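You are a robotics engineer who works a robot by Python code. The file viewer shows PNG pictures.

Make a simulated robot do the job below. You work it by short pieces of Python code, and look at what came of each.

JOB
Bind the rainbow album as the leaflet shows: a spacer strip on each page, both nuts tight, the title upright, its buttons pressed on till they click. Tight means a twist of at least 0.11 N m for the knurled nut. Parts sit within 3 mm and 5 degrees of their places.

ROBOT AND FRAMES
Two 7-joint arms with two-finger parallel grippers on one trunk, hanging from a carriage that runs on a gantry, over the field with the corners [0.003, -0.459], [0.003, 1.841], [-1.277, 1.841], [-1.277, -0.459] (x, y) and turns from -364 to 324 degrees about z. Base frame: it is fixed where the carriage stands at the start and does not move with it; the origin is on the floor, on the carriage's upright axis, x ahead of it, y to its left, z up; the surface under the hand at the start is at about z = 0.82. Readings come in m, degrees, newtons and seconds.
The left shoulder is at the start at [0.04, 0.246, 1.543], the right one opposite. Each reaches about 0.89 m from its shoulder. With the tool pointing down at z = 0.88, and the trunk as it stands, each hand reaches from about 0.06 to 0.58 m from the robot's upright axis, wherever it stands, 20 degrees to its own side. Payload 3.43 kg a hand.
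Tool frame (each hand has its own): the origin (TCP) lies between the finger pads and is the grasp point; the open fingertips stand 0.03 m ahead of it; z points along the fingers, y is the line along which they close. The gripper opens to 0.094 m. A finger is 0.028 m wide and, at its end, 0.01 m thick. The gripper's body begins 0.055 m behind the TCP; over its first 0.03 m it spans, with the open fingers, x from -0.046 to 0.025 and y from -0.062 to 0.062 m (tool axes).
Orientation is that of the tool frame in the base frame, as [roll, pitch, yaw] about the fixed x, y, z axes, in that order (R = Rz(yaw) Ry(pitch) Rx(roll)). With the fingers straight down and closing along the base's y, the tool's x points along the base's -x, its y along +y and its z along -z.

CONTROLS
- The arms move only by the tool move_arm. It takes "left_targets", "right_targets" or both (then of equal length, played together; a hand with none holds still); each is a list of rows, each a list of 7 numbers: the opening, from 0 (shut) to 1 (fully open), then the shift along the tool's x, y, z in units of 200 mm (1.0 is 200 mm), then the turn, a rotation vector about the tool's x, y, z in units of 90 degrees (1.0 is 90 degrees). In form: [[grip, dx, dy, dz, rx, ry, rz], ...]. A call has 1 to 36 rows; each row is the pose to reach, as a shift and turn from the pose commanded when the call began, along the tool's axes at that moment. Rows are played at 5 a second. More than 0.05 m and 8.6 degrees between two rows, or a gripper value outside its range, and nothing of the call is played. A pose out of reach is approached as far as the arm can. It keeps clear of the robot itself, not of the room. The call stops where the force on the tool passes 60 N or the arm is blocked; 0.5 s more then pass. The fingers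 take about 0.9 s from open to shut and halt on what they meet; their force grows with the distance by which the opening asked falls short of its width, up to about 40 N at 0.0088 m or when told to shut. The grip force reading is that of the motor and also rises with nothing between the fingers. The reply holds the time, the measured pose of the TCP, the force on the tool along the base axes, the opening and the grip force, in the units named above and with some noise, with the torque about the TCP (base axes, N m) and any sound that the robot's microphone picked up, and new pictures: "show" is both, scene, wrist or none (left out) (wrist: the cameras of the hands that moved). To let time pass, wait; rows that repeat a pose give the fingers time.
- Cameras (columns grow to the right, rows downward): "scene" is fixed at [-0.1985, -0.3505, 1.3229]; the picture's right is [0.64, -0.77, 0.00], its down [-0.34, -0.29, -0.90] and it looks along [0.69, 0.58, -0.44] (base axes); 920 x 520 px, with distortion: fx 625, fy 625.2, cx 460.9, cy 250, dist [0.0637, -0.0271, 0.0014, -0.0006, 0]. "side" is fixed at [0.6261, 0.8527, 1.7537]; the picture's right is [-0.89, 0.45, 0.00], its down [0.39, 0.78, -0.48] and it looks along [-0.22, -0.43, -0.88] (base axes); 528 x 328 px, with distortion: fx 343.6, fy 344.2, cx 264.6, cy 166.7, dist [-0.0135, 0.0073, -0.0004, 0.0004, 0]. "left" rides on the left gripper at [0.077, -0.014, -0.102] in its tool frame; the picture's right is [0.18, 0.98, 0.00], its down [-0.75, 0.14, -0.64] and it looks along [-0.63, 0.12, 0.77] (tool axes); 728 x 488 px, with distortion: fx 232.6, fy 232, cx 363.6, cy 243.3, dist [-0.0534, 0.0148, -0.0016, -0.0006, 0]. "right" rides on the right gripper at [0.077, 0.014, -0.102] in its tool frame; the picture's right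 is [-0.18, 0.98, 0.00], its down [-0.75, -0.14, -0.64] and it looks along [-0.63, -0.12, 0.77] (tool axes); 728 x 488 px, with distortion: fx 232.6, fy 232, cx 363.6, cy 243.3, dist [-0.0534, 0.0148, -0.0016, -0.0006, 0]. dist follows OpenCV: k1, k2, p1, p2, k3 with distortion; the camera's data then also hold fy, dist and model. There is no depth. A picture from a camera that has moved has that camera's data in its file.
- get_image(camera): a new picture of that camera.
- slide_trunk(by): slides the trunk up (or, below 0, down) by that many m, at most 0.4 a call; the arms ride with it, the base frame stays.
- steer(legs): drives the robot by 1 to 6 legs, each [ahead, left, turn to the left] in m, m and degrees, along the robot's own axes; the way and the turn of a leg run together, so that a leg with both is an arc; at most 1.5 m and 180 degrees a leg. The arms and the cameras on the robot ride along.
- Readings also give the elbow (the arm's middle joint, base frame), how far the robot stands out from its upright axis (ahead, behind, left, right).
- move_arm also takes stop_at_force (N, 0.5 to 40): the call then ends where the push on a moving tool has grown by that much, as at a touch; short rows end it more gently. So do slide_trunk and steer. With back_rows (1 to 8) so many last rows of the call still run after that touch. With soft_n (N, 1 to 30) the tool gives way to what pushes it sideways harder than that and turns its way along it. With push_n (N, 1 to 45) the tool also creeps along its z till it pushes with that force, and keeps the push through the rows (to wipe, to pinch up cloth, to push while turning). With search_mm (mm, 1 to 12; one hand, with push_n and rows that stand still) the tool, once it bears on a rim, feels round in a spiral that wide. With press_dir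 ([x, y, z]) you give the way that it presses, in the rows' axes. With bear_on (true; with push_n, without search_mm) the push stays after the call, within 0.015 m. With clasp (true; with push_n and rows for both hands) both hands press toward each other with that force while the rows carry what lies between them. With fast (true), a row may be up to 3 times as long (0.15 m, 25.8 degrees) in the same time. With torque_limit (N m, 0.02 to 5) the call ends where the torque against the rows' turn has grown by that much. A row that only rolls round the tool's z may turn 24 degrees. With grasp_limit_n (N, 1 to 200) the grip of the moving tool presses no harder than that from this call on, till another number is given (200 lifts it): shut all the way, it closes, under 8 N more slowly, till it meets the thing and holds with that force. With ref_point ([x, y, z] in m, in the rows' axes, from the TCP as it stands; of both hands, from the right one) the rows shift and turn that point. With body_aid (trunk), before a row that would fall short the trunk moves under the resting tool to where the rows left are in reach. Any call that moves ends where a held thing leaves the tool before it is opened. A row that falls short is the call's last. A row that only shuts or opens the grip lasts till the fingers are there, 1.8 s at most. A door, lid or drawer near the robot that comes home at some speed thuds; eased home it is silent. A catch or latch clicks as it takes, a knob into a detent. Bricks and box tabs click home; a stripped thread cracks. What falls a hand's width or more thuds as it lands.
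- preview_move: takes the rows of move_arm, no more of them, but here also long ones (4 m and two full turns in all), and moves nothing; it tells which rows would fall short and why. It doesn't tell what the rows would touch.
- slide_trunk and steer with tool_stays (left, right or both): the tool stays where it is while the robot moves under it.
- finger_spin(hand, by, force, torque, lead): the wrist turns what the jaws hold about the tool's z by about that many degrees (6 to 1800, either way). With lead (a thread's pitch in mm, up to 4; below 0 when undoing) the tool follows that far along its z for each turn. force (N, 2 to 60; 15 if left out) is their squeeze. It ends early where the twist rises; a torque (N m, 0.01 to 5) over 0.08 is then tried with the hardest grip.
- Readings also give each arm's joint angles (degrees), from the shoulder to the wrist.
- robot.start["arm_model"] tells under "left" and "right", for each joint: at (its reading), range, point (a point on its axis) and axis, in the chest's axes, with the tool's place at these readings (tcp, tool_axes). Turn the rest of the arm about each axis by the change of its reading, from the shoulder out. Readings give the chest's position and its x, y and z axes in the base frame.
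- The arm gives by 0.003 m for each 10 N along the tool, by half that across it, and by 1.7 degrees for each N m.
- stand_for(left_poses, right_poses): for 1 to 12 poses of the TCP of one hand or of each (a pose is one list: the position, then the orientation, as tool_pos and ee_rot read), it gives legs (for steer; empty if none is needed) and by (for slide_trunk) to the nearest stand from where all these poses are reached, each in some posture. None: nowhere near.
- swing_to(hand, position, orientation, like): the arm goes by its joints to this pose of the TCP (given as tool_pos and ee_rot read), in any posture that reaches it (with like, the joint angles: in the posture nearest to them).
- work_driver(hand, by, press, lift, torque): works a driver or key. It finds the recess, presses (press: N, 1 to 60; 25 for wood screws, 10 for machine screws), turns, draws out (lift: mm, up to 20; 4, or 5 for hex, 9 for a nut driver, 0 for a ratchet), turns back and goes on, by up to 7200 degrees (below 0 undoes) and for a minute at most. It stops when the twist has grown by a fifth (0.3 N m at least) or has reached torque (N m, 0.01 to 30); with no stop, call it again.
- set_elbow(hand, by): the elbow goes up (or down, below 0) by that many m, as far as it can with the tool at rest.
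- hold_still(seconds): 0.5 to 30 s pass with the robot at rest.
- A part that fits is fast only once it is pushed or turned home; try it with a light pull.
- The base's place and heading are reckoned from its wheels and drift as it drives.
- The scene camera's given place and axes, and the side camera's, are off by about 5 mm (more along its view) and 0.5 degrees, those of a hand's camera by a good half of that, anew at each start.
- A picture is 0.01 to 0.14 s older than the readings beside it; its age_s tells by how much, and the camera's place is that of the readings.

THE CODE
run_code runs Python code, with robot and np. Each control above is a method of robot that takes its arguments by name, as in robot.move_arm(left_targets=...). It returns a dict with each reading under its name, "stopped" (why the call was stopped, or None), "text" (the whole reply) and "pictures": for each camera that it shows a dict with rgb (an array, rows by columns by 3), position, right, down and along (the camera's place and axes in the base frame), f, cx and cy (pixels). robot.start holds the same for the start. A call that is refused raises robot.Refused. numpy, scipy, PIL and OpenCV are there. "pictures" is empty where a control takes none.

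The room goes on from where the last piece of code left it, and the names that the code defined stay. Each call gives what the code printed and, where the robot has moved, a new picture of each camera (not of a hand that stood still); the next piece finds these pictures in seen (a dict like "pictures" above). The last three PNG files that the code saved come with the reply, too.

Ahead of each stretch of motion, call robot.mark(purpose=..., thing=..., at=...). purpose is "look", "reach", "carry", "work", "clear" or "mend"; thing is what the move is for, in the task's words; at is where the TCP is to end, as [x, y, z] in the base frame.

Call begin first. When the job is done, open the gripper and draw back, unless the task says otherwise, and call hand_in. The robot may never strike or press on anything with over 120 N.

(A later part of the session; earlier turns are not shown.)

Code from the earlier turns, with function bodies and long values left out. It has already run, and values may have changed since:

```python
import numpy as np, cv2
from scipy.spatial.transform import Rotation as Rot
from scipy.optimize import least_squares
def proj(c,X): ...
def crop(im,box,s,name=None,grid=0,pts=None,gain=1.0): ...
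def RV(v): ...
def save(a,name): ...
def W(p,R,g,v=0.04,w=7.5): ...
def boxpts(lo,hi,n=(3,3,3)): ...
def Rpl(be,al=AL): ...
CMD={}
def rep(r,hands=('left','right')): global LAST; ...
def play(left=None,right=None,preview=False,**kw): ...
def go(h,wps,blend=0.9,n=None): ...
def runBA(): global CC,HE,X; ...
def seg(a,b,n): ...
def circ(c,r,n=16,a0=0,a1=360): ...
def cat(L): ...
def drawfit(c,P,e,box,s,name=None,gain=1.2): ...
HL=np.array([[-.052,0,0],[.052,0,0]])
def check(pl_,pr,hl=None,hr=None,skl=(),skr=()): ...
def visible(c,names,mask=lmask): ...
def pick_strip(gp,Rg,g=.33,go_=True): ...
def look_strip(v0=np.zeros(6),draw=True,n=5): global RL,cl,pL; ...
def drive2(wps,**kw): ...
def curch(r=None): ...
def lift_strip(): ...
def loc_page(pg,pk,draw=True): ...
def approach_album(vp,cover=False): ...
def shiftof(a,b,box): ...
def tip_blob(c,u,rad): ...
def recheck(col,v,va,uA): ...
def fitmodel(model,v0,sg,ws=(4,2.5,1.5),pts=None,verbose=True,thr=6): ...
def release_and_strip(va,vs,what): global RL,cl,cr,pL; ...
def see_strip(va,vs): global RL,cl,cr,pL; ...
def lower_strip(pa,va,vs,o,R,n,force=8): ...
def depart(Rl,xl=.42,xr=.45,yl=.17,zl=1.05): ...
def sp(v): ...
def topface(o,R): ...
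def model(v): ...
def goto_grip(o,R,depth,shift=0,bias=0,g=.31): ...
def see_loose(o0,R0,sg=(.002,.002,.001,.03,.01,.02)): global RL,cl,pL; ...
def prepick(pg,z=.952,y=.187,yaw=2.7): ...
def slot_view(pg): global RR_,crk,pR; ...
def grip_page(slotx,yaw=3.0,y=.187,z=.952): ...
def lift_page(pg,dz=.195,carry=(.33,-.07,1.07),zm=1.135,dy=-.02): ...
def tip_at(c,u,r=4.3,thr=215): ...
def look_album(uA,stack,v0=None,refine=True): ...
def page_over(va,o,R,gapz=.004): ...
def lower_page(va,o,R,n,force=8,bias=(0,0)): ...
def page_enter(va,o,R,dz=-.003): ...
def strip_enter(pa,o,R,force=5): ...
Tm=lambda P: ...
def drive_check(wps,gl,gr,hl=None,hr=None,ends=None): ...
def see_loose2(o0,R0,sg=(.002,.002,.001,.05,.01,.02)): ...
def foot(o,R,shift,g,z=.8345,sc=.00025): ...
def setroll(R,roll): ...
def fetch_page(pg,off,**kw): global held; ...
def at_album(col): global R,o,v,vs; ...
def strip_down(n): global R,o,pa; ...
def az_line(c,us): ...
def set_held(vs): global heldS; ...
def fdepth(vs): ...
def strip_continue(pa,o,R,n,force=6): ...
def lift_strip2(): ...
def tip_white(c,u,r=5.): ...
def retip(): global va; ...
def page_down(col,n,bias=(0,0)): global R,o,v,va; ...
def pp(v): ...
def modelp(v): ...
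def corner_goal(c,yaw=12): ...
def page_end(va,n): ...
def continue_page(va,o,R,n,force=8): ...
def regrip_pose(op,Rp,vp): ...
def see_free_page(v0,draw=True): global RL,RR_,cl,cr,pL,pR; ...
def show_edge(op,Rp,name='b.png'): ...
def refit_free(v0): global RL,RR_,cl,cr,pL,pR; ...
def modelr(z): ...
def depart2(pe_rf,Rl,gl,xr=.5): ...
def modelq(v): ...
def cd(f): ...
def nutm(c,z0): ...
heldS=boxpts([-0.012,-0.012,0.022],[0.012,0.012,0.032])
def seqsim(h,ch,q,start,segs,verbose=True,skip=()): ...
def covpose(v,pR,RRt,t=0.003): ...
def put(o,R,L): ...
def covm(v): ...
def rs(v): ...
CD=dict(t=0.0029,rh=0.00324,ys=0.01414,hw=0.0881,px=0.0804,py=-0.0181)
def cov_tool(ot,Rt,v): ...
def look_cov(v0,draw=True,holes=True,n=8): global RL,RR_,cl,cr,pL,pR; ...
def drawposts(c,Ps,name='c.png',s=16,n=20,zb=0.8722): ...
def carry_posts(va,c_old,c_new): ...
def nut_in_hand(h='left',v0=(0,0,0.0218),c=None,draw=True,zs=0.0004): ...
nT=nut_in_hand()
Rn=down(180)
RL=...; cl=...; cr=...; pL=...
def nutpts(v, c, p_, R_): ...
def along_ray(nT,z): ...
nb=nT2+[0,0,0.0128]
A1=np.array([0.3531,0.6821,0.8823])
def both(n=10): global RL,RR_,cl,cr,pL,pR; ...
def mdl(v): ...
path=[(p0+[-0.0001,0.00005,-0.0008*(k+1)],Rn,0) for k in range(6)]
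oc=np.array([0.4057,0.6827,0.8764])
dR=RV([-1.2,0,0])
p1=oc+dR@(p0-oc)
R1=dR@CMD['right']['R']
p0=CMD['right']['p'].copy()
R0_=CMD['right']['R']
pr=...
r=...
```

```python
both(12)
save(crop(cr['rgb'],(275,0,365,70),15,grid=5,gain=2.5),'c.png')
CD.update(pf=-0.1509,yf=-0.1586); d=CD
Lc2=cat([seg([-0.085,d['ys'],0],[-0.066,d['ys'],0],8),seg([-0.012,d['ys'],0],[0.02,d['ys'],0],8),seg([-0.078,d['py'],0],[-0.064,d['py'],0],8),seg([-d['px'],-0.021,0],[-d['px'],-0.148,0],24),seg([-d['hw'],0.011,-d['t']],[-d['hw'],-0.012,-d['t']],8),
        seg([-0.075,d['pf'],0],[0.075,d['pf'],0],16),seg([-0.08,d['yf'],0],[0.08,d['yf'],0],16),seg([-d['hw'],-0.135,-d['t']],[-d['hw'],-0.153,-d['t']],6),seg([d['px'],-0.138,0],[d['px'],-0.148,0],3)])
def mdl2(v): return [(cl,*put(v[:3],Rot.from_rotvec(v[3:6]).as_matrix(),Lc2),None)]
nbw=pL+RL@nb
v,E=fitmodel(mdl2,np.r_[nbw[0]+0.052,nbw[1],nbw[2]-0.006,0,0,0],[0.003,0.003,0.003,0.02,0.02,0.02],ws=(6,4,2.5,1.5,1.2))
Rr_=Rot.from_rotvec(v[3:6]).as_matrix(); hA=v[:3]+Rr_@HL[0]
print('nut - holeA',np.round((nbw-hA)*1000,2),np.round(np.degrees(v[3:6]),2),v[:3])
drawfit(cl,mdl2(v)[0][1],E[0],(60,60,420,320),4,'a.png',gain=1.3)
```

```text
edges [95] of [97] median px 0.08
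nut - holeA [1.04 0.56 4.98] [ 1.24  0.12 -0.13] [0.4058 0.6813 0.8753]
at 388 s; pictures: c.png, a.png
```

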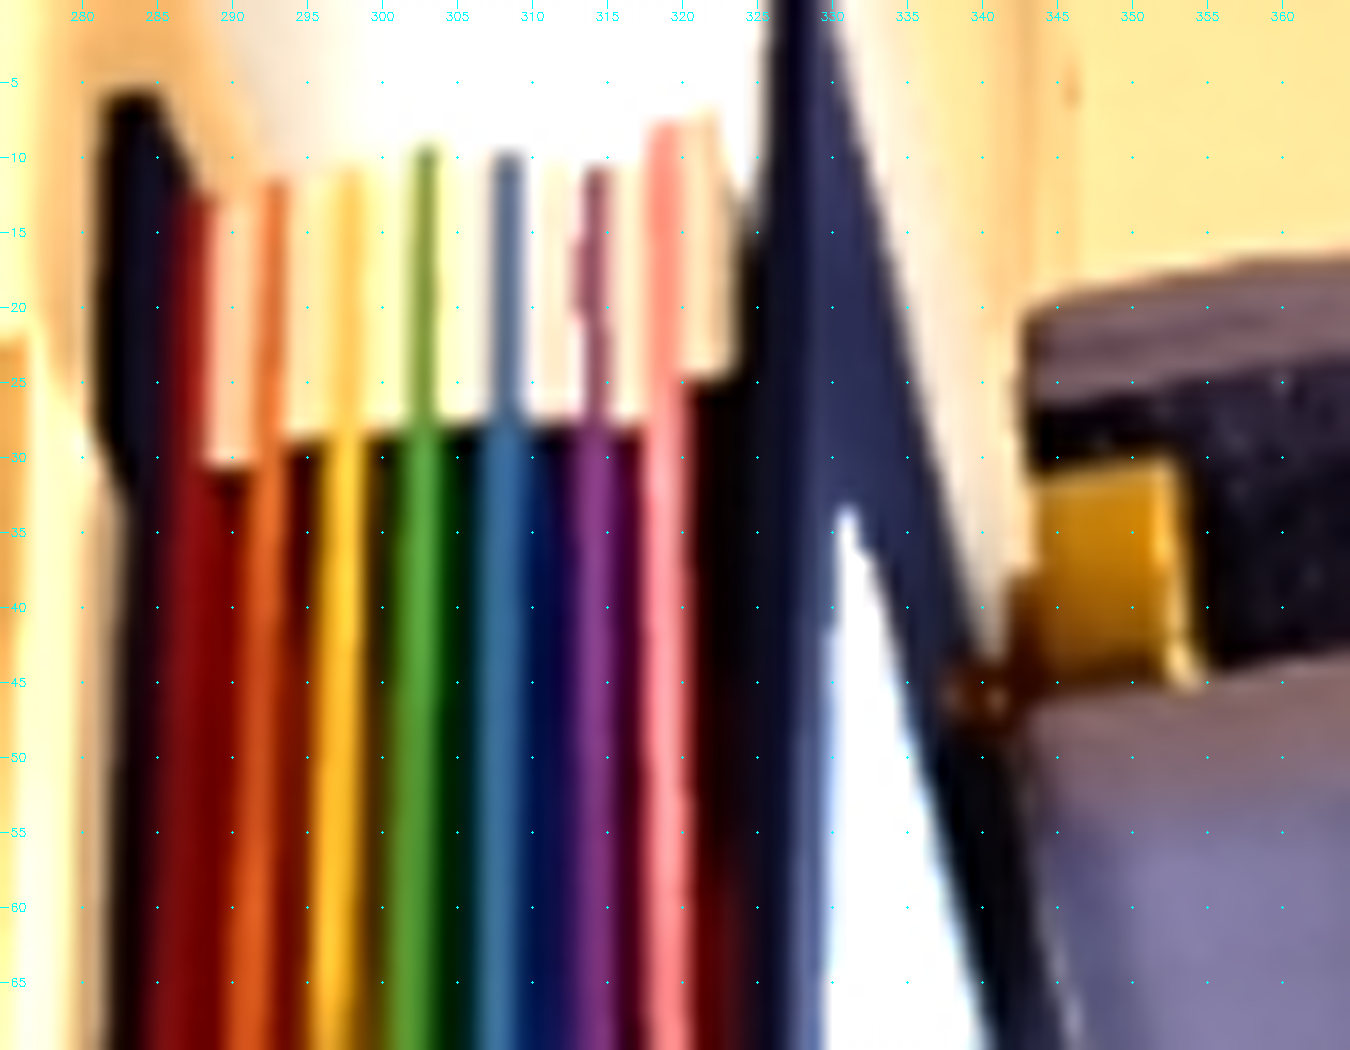

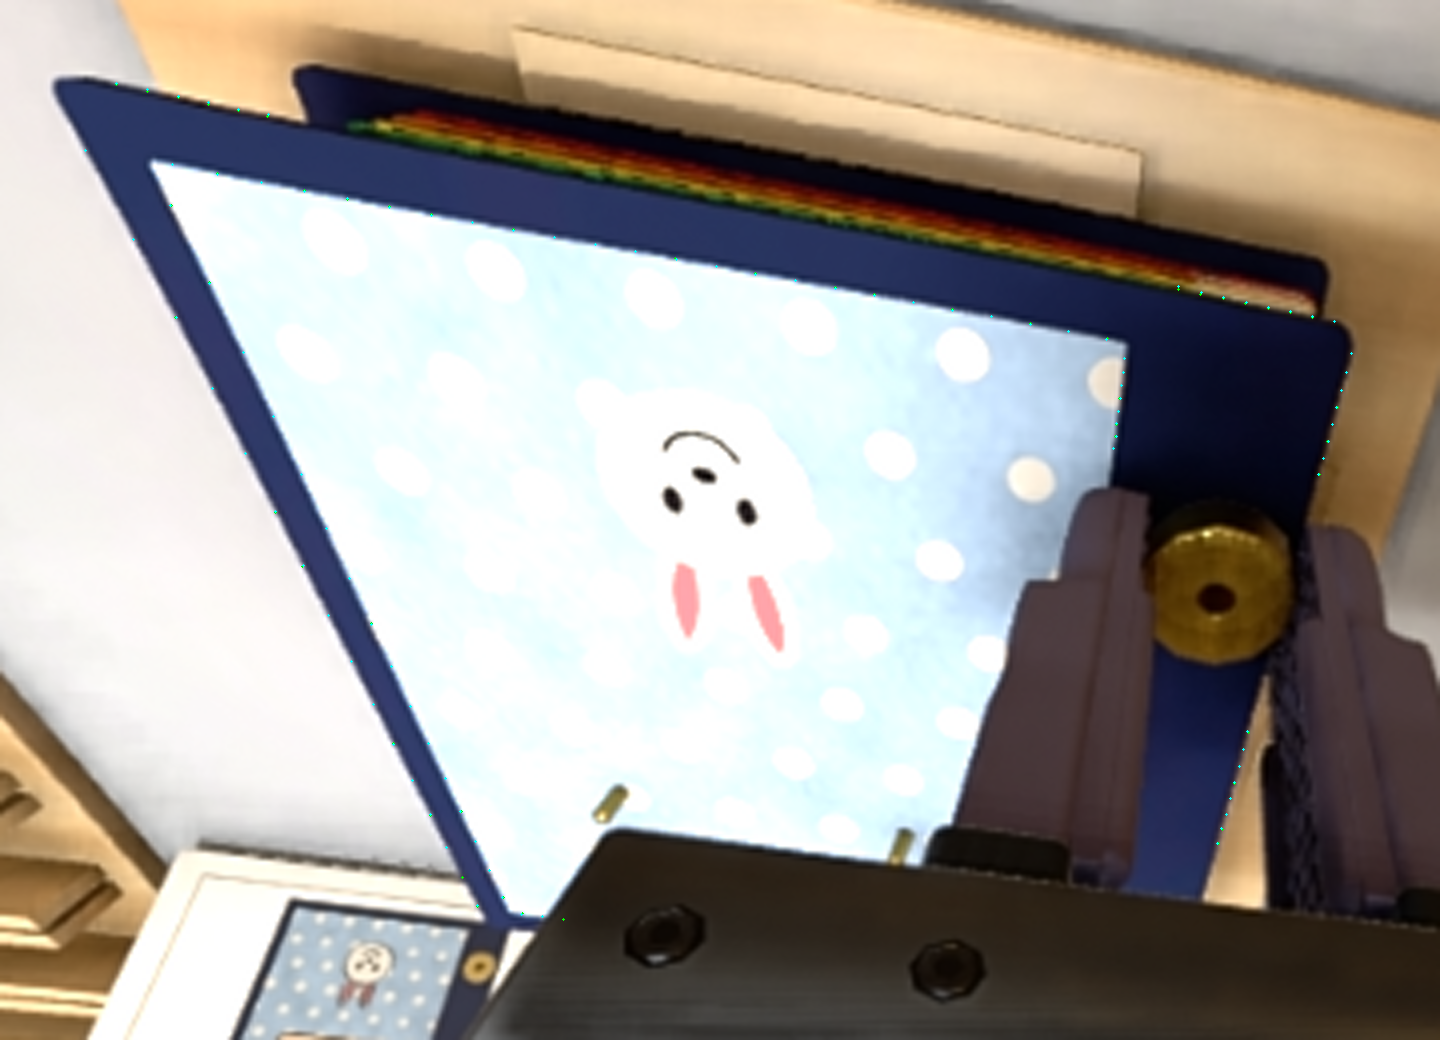

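```python
rows=[[0,0,0,0,0,0,k*20/90] for k in range(1,18)]
try:
    print(robot.preview_move(left_targets=rows,ref_point=nb.tolist())['text'])
except Exception as e: print('prev',e)
cr_before=cr; cl_before=cl
robot.mark(purpose='work',thing='first knurled nut',at=[0.353,0.6826,0.908])
r=robot.move_arm(left_targets=rows,ref_point=[float(x) for x in nb],push_n=3,torque_limit=0.08)
Rn2=Rn@RV([0,0,340]); CMD['left']['p']=CMD['left']['p']+Rn@nb-Rn2@nb; CMD['left']['R']=Rn2
rep(r,('left',)); print(r['text'][:300])
both(10)
save(np.hstack([crop(cr_before['rgb'],(315,10,365,70),14,grid=5,gain=2.5),crop(cr['rgb'],(315,10,365,70),14,grid=5,gain=2.5)]),'c.png')
```

```text
every row is in reach
t 393.0 stopped=None base [-0.0002, 0.5764, -0.8] chest z 1.4735
 left pos [356.3, 683.7, 907.8] rot [179.7, 0.2, -159.9] F [-0.5, 2.9, 5.5] M [-0.05, 0.09, -0.01] open 0.0217 grip 15.3 q [85, 5, -148, 96, -32, -10, -161] dev [2.1, 0.7, -6.3] [0.4, -0.1, 0.1]
  left joints allow a turn about the tool's z of: [10.0, -360.0]
time_s: 393.0
left_tool_pos: [0.3563, 0.6837, 0.9078]
left_ee_rot: [179.7, 0.2, -159.9]
left_ft_force: [-0.5, 2.9, 5.5]
left_moment: [-0.05, 0.09, -0.01]
left_opening: 0.0217
left_grasp_force: 15.3
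left_joint angles: [85.0, 4.9, -147.9, 96.0, -32.4, -10.2, -160.9]
left_elbow: [0.3785, 0.8345, 1.4152
at 393 s; pictures: scene, left, side, c.png
```

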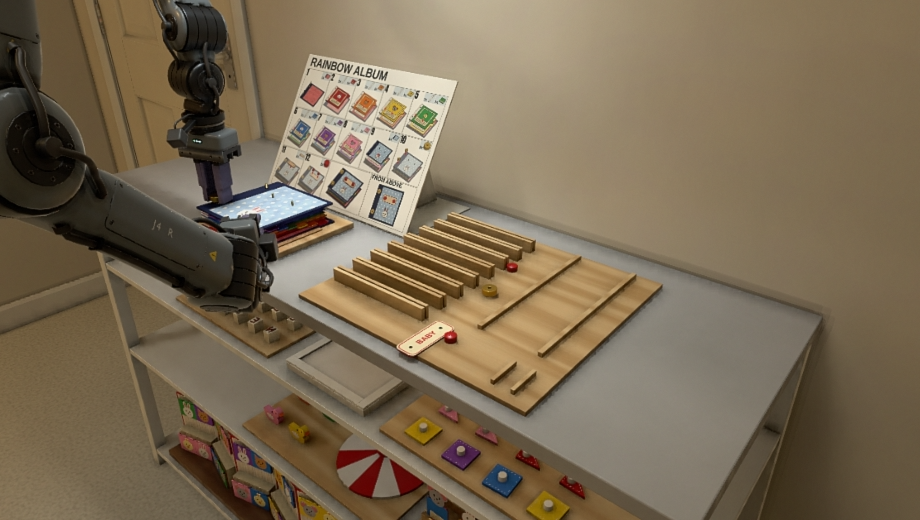

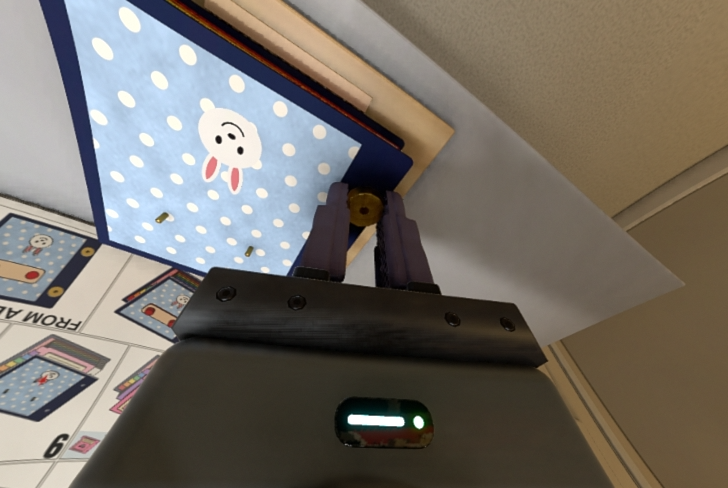

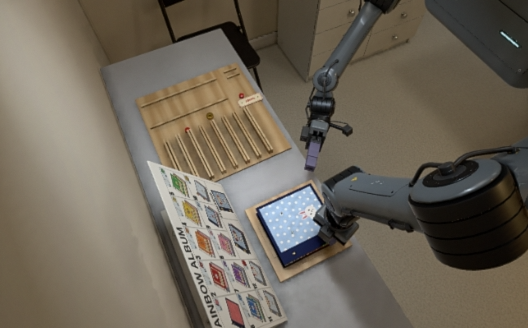

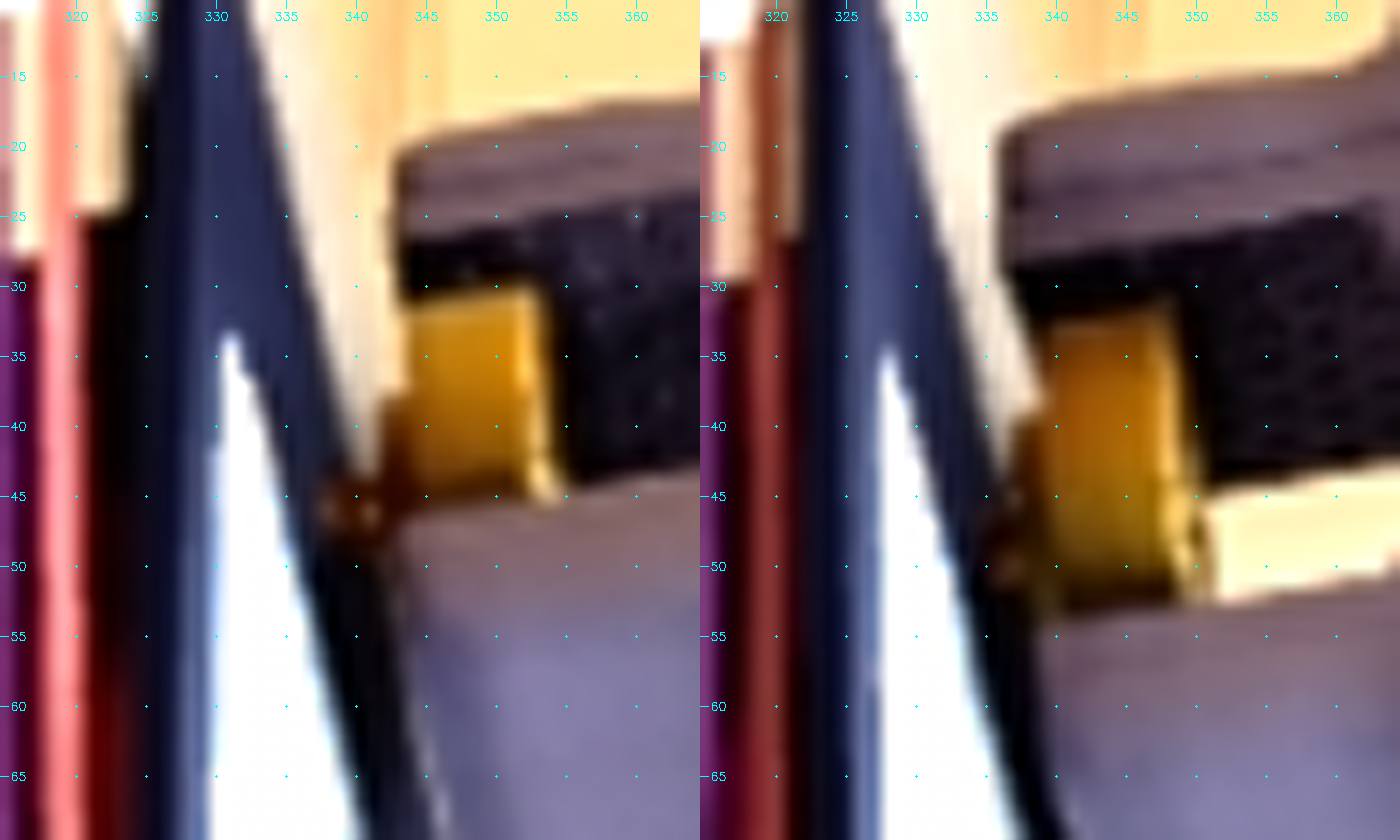

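```python
def covedges(h='left'):
    d=CD
    return cat([seg([-0.083,d['ys'],0],[0.083,d['ys'],0],30),seg([-0.078,d['py'],0],[0.078,d['py'],0],30),seg([-d['px'],-0.021,0],[-d['px'],-0.148,0],24),seg([d['px'],-0.021,0],[d['px'],-0.148,0],24),
        seg([-0.077,d['pf'],0],[0.077,d['pf'],0],24),seg([-0.083,d['yf'],0],[0.083,d['yf'],0],24),seg([d['hw'],0.01,0],[d['hw'],-0.153,0],20)])
def occl(c,p_,R_,g,extra=0):
    # mask of the hand's own fingers and body in its camera
    m=np.zeros((488,728),np.uint8); o_=g*0.047
    for s in (1,-1):
        P=boxpts([-0.015,s*(o_-0.003),-0.055],[0.015,s*(o_+0.018),0.031],(2,2,2))@R_.T+p_
        cv2.fillConvexPoly(m,cv2.convexHull(proj(c,P).astype(np.int32)),1)
    if extra:
        P=boxpts([-extra,-extra,0.016],[extra,extra,0.033],(2,2,2))@R_.T+p_; cv2.fillConvexPoly(m,cv2.convexHull(proj(c,P).astype(np.int32)),1)
    P=np.vstack([seg([0.026,-0.064,z],[0.026,0.064,z],12)[0] for z in (-0.054,-0.09)]+[seg([-0.02,-0.064,-0.054],[-0.02,0.064,-0.054],12)[0]])@R_.T+p_
    cv2.fillConvexPoly(m,cv2.convexHull(proj(c,P).astype(np.int32)),1); m[340:]=1
    m=cv2.dilate(m,np.ones((5,5),np.uint8))
    return lambda u: m[np.clip(u[:,1].round().astype(int),0,487),np.clip(u[:,0].round().astype(int),0,727)]==0
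def fit_cover(c,mask,v0,sg=(0.003,0.003,0.003,0.02,0.02,0.02),name='a.png',box=(0,0,480,320),s=3,ws=(6,4,2.5,1.5,1.2)):
    L=covedges()
    m=lambda v:[(c,*put(v[:3],Rot.from_rotvec(v[3:6]).as_matrix(),L),mask)]
    v,E=fitmodel(m,v0,sg,ws=ws,thr=10)
    if name: drawfit(c,m(v)[0][1],E[0],box,s,name,gain=1.2)
    R_=Rot.from_rotvec(v[3:6]).as_matrix()
    print(' cover',np.round(v[:3]*1000,2),np.round(np.degrees(v[3:6]),2),'holes',np.round((HL@R_.T+v[:3])*1000,2).tolist())
    return v,v[:3],R_
vK,oK,RK=fit_cover(cl,occl(cl,pL,RL,0.23,0.015),[0.4058,0.682,0.875,0,0,0])
nT3=nut_in_hand(v0=nT)
print('holeA in tool',np.round(RL.T@(oK+RK@HL[0]-pL)*1000,2),pL)
save(crop(cr['rgb'],(275,0,400,150),9,grid=10,gain=2.0),'b.png')
```

```text
edges [73] of [176] median px 0.06
 cover [406.92 683.83 870.88] [-0.58  0.22 -0.62] holes [[354.93, 684.4, 871.08], [458.92, 683.27, 870.69]]
 edges [31] of [38] median px 0.25
 nut top centre in tool [-0.75 -0.11 21.89]
holeA in tool [ 1.19 -0.88 35.61] [0.3557 0.6854 0.9067]
at 393 s; pictures: a.png, c.png, b.png
```

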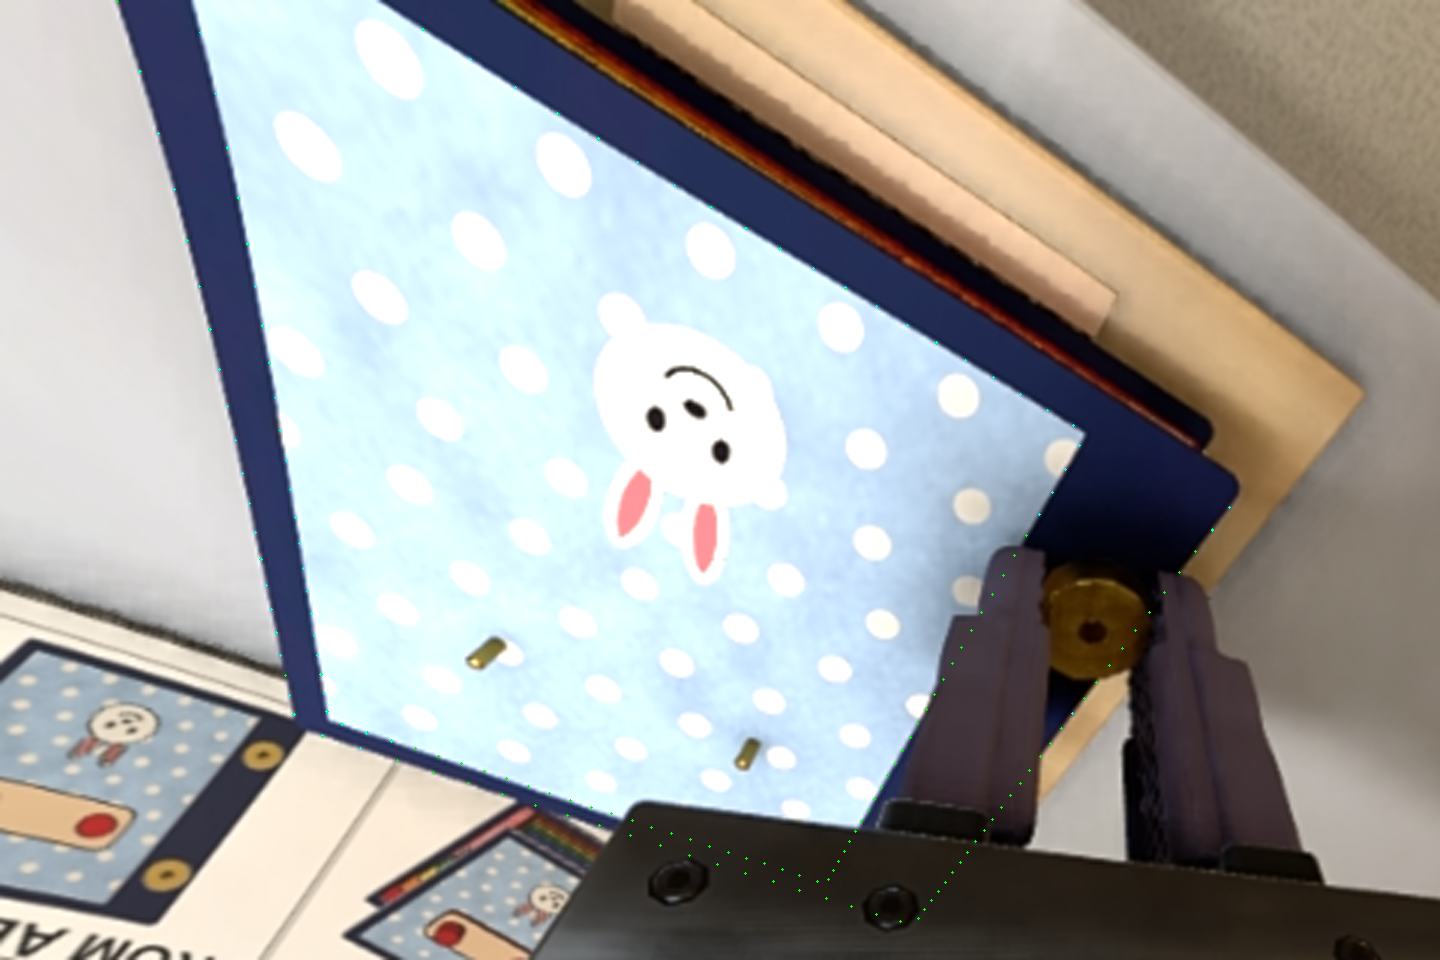

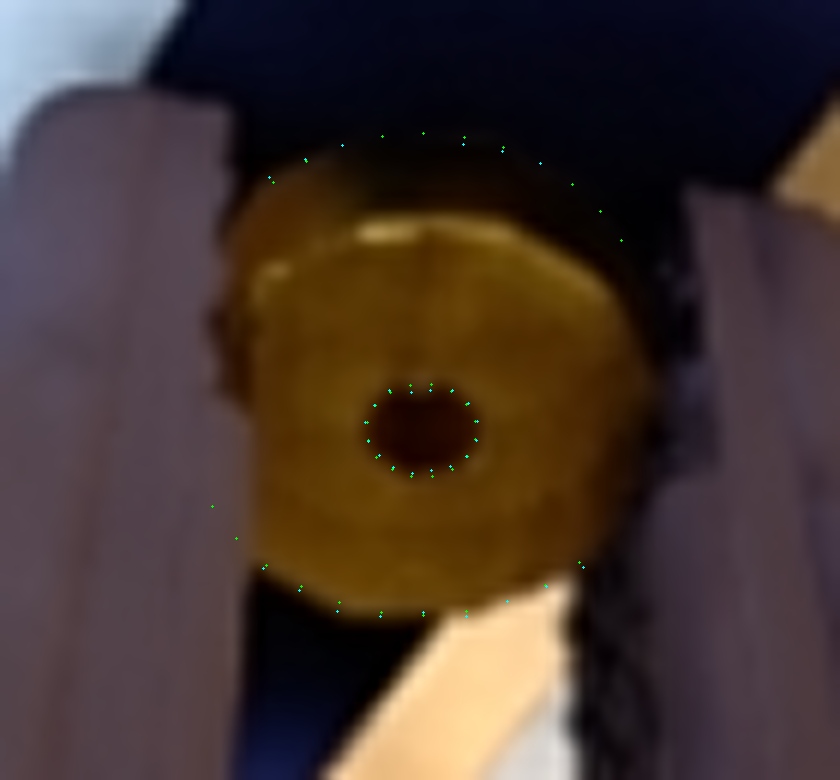

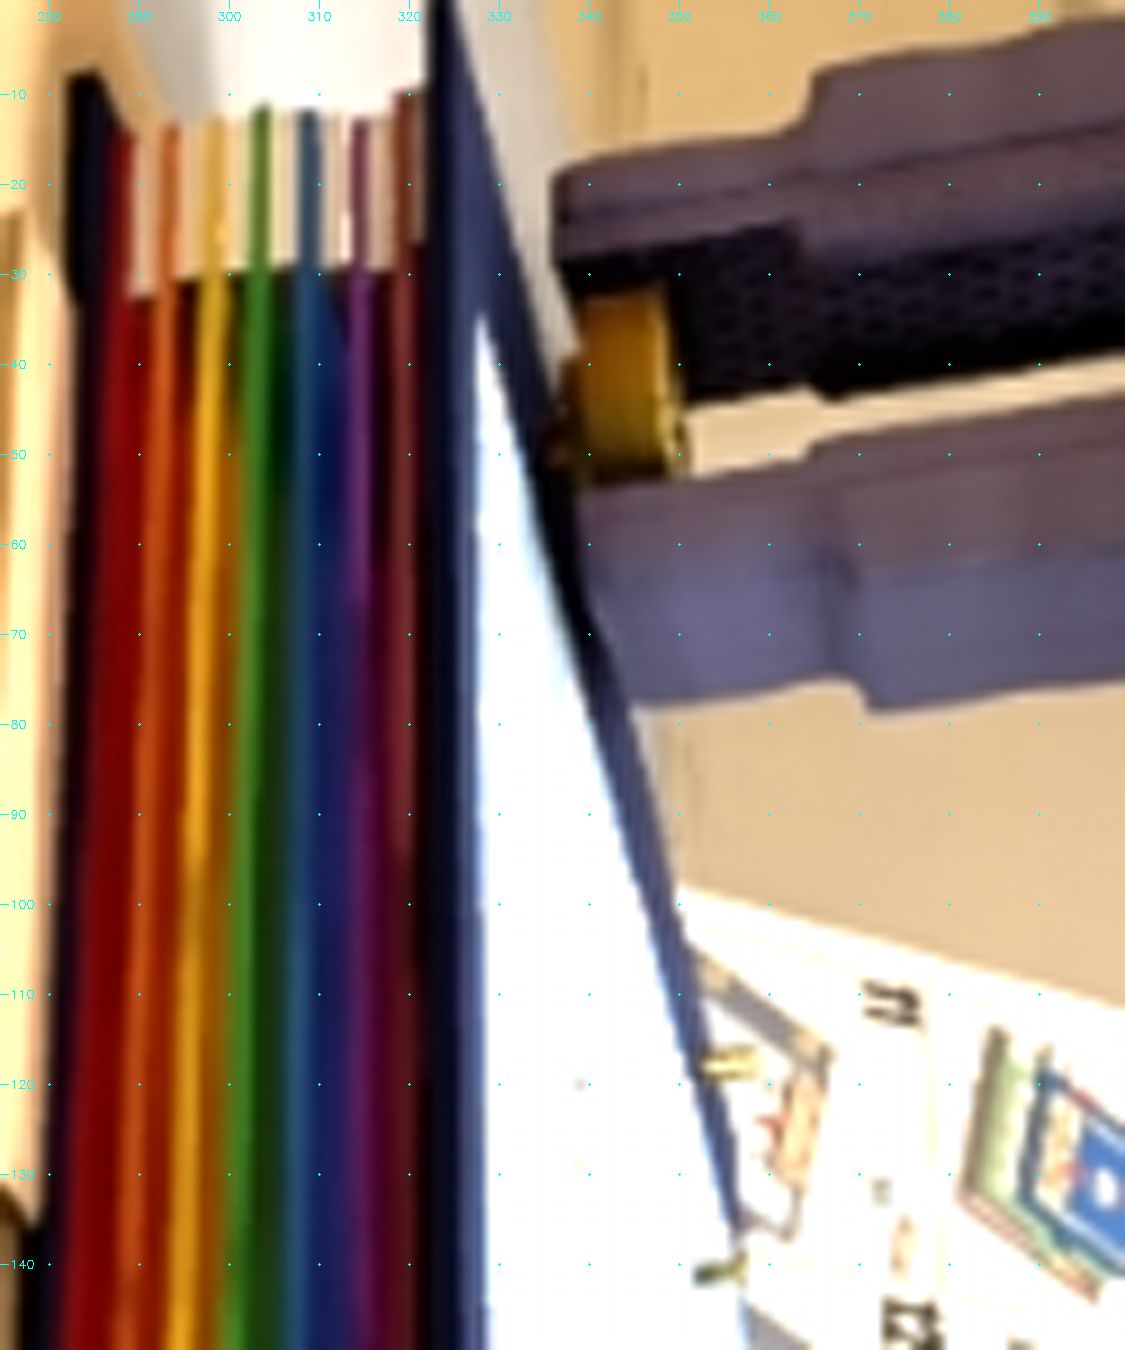

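```python
CMD['left']['p']=pL.copy(); p0=pL.copy(); R0_=CMD['left']['R']
r=play(left=[(p0+[0,0,0.0012],R0_,0.35)]+[(p0+[0,0,0.0012],R0_,0.35)]*1)
p1=p0+R0_@np.array([0.00115,0,0])+[0,0.0004,0.0035]
path=[(p0+[0,0,0.0012]+(p1-p0-[0,0,0.0012])*min(1,k/2),R0_@RV([0,0,-22*k]),0.35) for k in range(1,11)]
def rows_roll(h,path,tot):
    st=CMD[h]; rows=[]
    for (p_,R_,g_),a in zip(path,tot):
        rows.append([float(g_),*[float(x) for x in st['R'].T@(p_-st['p'])/0.2],0,0,a/90])
    return rows
rows=rows_roll('left',path,[-22*k for k in range(1,11)])
try:
    print(robot.preview_move(left_targets=rows)['text'])
    r=robot.move_arm(left_targets=rows); CMD['left']=W(*path[-1]); rep(r,('left',))
except robot.Refused as e:
    print('refused',e)
```

```text
t 394.9 stopped=None base [-0.0002, 0.5764, -0.8] chest z 1.4745
 left pos [354.4, 684.3, 909.0] rot [179.6, 0.3, -159.9] F [-0.3, -0.5, -0.1] M [0.0, 0.0, -0.05] open 0.0325 grip 0.1 q [83, 7, -145, 96, -35, -11, -163] dev [-1.3, -1.1, 1.1] [0.5, -0.1, 0.1]
  left joints allow a turn about the tool's z of: [10.0, -360.0]
every row is in reach
t 397.4 stopped=None base [-0.0002, 0.5764, -0.8] chest z 1.4734
 left pos [354.9, 683.6, 911.5] rot [-179.9, -0.2, 60.4] F [0.4, -0.6, 0.1] M [-0.01, 0.01, -0.01] open 0.0325 grip 0.2 q [49, 27, -90, 91, -69, -36, 28] dev [0.2, -1.8, 1.3] [0.2, -0.0, 0.4]
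  left joints allow a turn about the tool's z of: [230.0, -160.0]
at 397 s; pictures: scene, left, side
```

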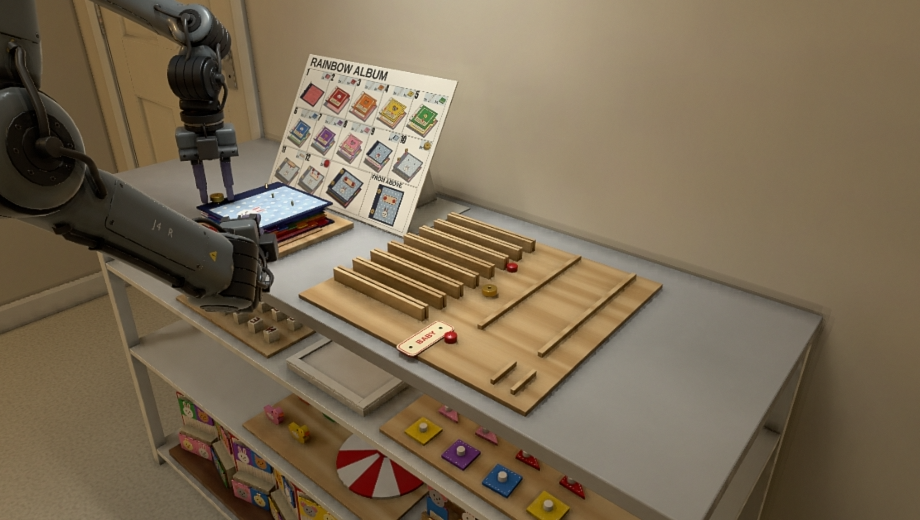

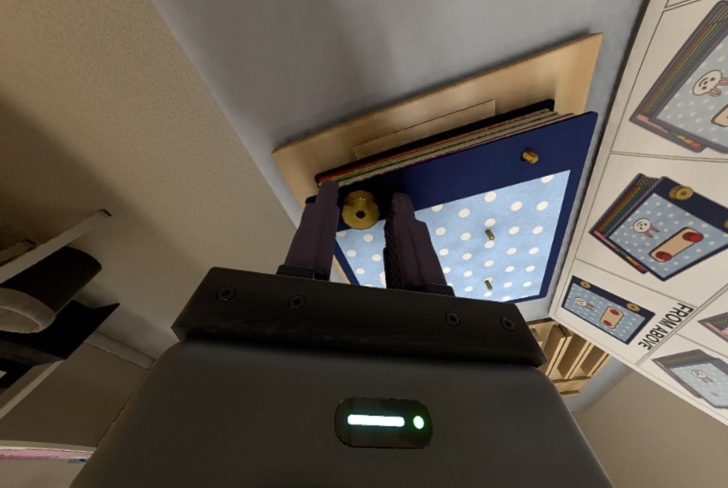

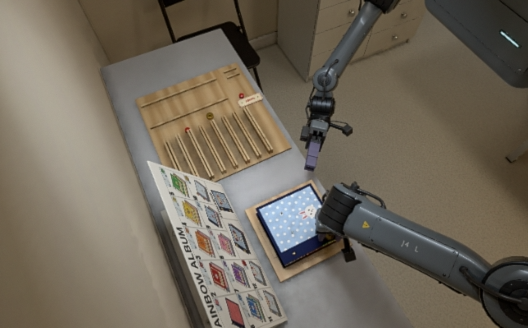

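```python
both(10)
vK,oK,RK=fit_cover(cl,occl(cl,pL,RL,0.35,0.018),[0.4058,0.683,0.872,0,0,0],box=(280,90,620,320),s=4)
print('holeA in tool',np.round(RL.T@(oK+RK@HL[0]-pL)*1000,2),pL)
def nutfit(c,p_,R_,v0,zs=0.0005,name='c.png'):
    def m(v):
        L=cat([circ([v[0],v[1],v[2]+0.0005],0.0118,11,130,230),circ([v[0],v[1],v[2]+0.0094],0.0118,11,-50,50),circ([v[0],v[1],v[2]],0.00275,16)])
        return [(c,*put(p_,R_,L),None)]
    v,E=fitmodel(m,v0,[0.003,0.003,zs],ws=(3.5,2.5,1.5,1.2),thr=3)
    u=np.round(proj(c,p_+R_@v)[0]).astype(int)
    if name: drawfit(c,m(v)[0][1],E[0],(u[0]-40,u[1]-35,u[0]+45,u[1]+30),12,name,gain=1.7)
    print(' nut top centre in tool',np.round(v*1000,2)); return v
hT=RL.T@(oK+RK@HL[0]-pL)
nv=nutfit(cl,pL,RL,[hT[0],hT[1],hT[2]-0.0164])
save(crop(cr['rgb'],(315,0,375,90),12,grid=5,gain=2.5),'b.png')
```

```text
edges [68] of [176] median px 0.16
 cover [404.56 682.23 872.05] [-2.29 -0.71 -2.5 ] holes [[352.61, 684.49, 871.36], [456.5, 679.97, 872.74]]
holeA in tool [ 0.01 -2.73 39.01] [0.3551 0.6831 0.9104]
 edges [29] of [38] median px 0.84
 nut top centre in tool [ 1.93 -2.98 21.72]
at 397 s; pictures: a.png, c.png, b.png
```

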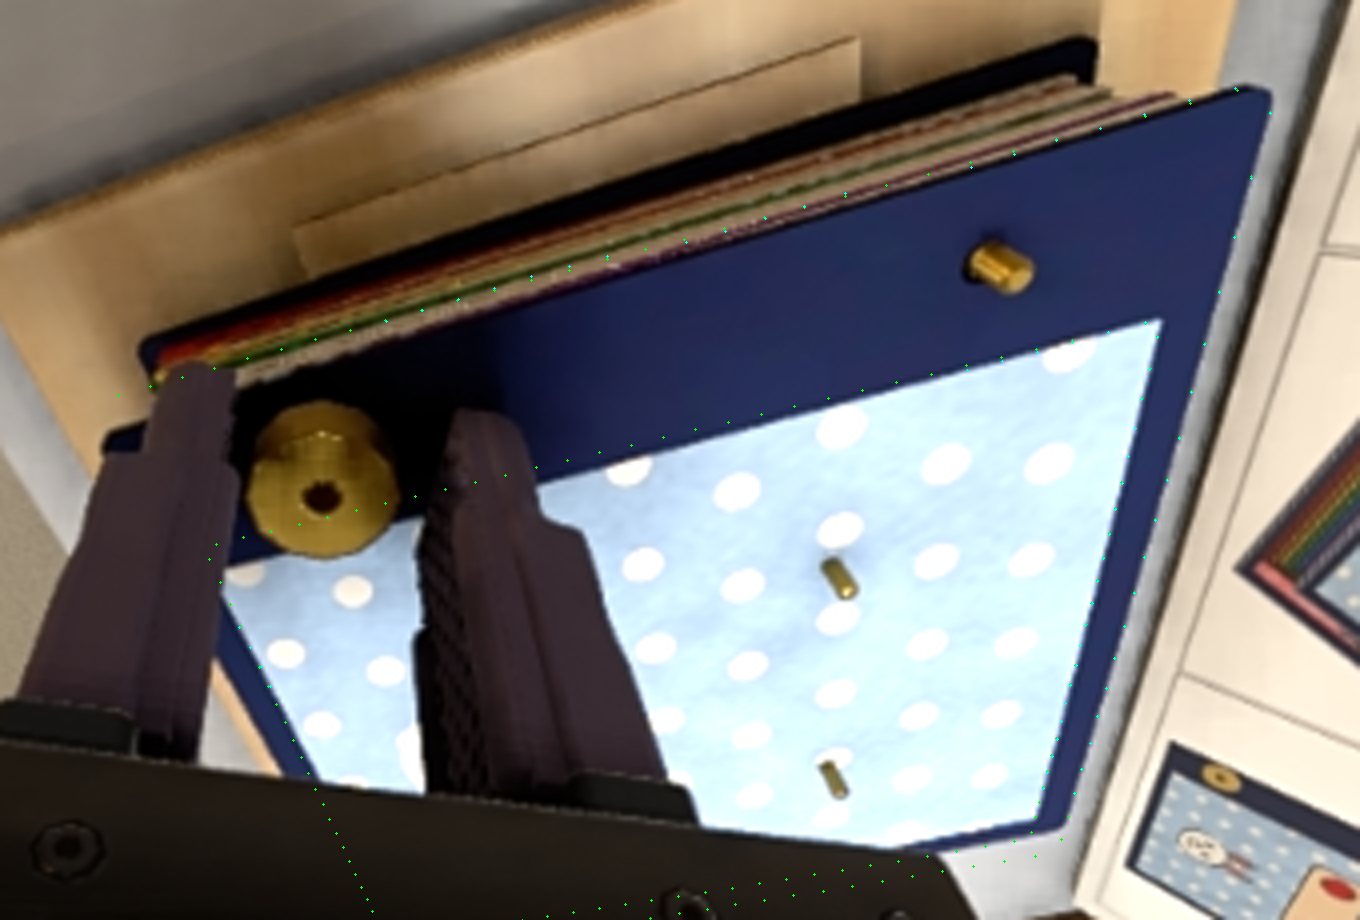

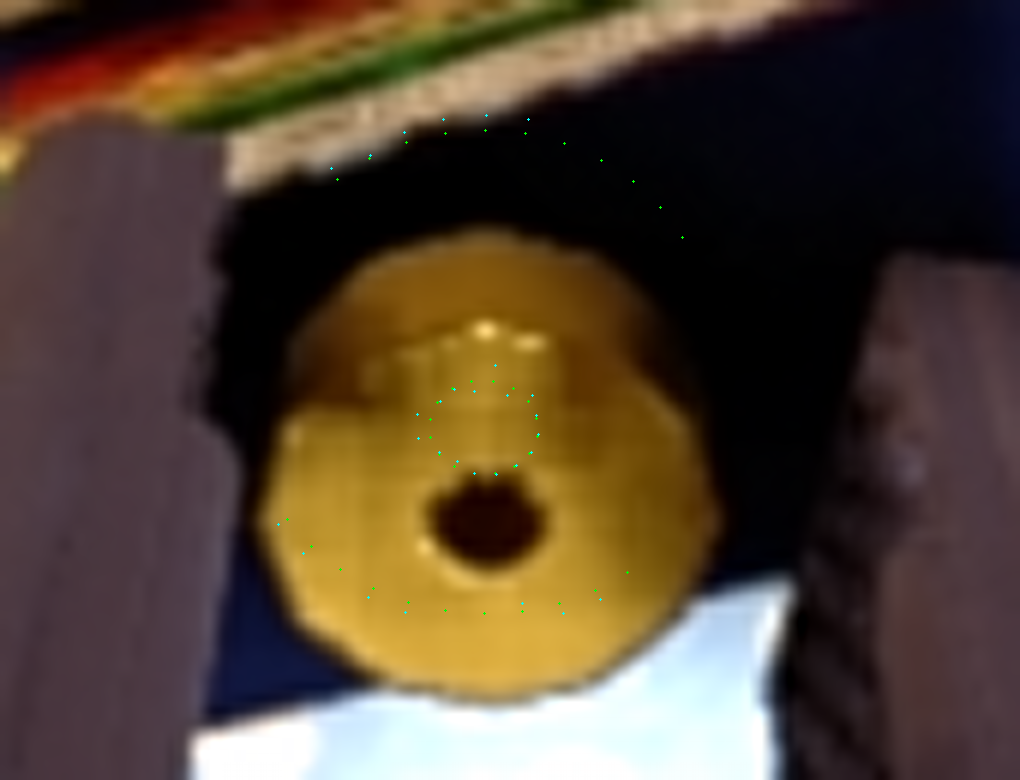

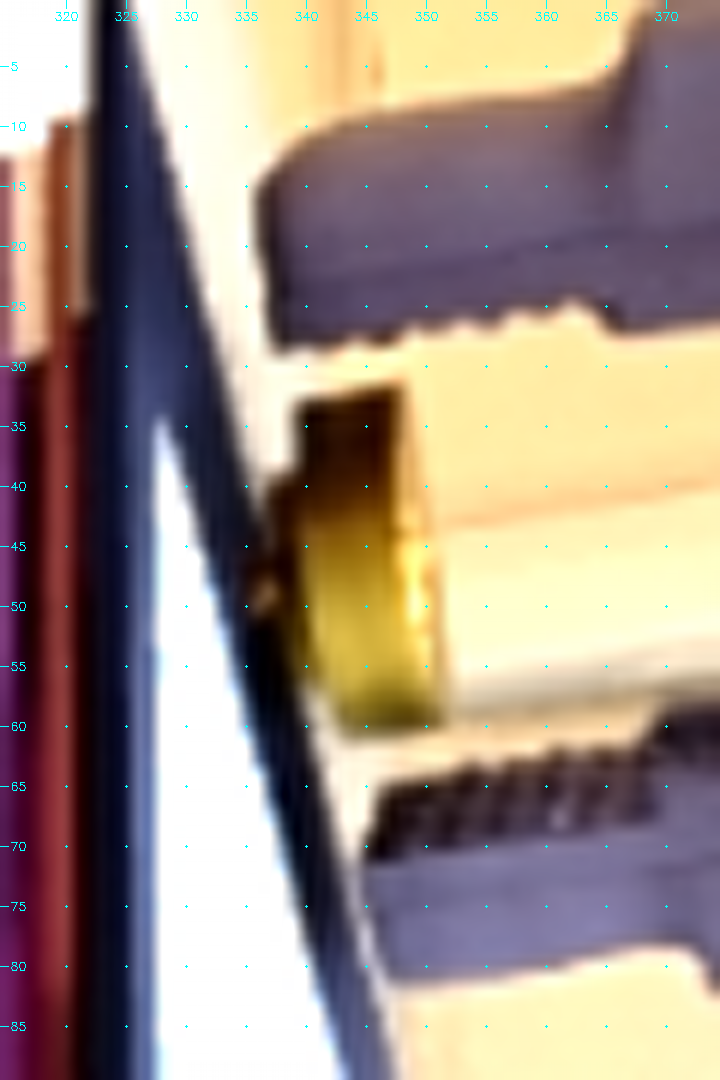

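```python
print(HE)
o_=0.0325/2
C=np.array([[0.014,-o_,0.03],[0.014,o_,0.03],[-0.014,o_,0.03],[0.014,-o_-0.01,0.03],[0.014,o_+0.01,0.03]])
uu=proj(cl,C@RL.T+pL); print(uu)
save(crop(cl['rgb'],(315,165,425,245),12,grid=5,gain=2.2,pts=list(uu)),'a.png')
nv=nutfit(cl,pL,RL,[-0.004,-0.0015,0.021],zs=0.001)
def covedges2(c,o,R):
    d=CD; cp=R.T@(c['position']-o); t=-d['t']
    zs=t if cp[1]>d['ys'] else 0; zf=t if cp[1]<d['yf'] else 0; zh=t if cp[0]>d['hw'] else 0
    return cat([seg([-0.083,d['ys'],zs],[0.083,d['ys'],zs],30),seg([-0.078,d['py'],0],[0.078,d['py'],0],30),seg([-d['px'],-0.021,0],[-d['px'],-0.148,0],24),seg([d['px'],-0.021,0],[d['px'],-0.148,0],24),
        seg([-0.077,d['pf'],0],[0.077,d['pf'],0],24),seg([-0.083,d['yf'],zf],[0.083,d['yf'],zf],24),seg([d['hw'],0.01,zh],[d['hw'],-0.153,zh],20)])
def fit_cover(c,mask,v0,sg=(0.003,0.003,0.003,0.02,0.02,0.02),name='a.png',box=(0,0,480,320),s=3,ws=(4,2.5,1.5,1.2),pts=None):
    L=covedges2(c,np.array(v0[:3]),np.eye(3))
    m=lambda v:[(c,*put(v[:3],Rot.from_rotvec(v[3:6]).as_matrix(),L),mask)]
    if pts:
        s_=least_squares(lambda v:np.r_[(proj(c,np.array([q for q,_ in pts])@Rot.from_rotvec(v[3:6]).as_matrix().T+v[:3])-np.array([u for _,u in pts])).ravel()/0.7,(v-v0)/np.array(sg)],np.array(v0,float)); v0=s_.x; ws=(2,1.5,1.2)
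    v,E=fitmodel(m,v0,sg,ws=ws,thr=10)
    if name: drawfit(c,m(v)[0][1],E[0],box,s,name,gain=1.2)
    R_=Rot.from_rotvec(v[3:6]).as_matrix()
    print(' cover',np.round(v[:3]*1000,2),np.round(np.degrees(v[3:6]),2),'holes',np.round((HL@R_.T+v[:3])*1000,2).tolist())
    return v,v[:3],R_
f=lambda x,y:(280+x/4-0.4,90+y/4-0.4)
pts=[([CD['px'],CD['py'],0],f(1162,319)),([CD['px'],CD['pf'],0],f(1036,817)),([-CD['px'],CD['py'],0],f(206,572)),([0.0304,-0.0525,0],f(832,567)),([0.0302,-0.1125,0],f(828,768))]
pts=pts[:2]+pts[3:]
vK,oK,RK=fit_cover(cl,occl(cl,pL,RL,0.35,0.018),np.array([0.404,0.680,0.873,0,0,0]),box=(280,90,620,320),s=4,name='b.png',pts=pts,sg=(0.004,0.004,0.003,0.01,0.01,0.02))
print('holeA in tool',np.round(RL.T@(oK+RK@HL[0]-pL)*1000,2),pL)
```

```text
{'scene': array([ 0.0018, -0.0018,  0.0035, -0.0061,  0.01  ,  0.0004]), 'side': array([-0.0106, -0.0007, -0.0032,  0.0022,  0.0085,  0.0006]), 'left': array([-0.0006,  0.0012,  0.0022, -0.0019, -0.0008,  0.0014]), 'right': array([-0.002 , -0.0006,  0.0033, -0.    ,  0.0017,  0.0005])}
[[341.5629 178.3172]
 [394.216  187.4096]
 [383.4991 224.0396]
 [324.819  175.487 ]
 [409.8069 190.1587]]
 edges [37] of [38] median px 0.22
 nut top centre in tool [-3.13 -1.81 20.53]
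 edges [80] of [176] median px 0.07
 cover [404.05 680.08 873.67] [-0.44 -0.02 -1.06] holes [[352.06, 681.05, 873.65], [456.04, 679.12, 873.69]]
holeA in tool [-3.25 -1.51 36.71] [0.3551 0.6831 0.9104]
at 397 s; pictures: a.png, c.png, b.png
```

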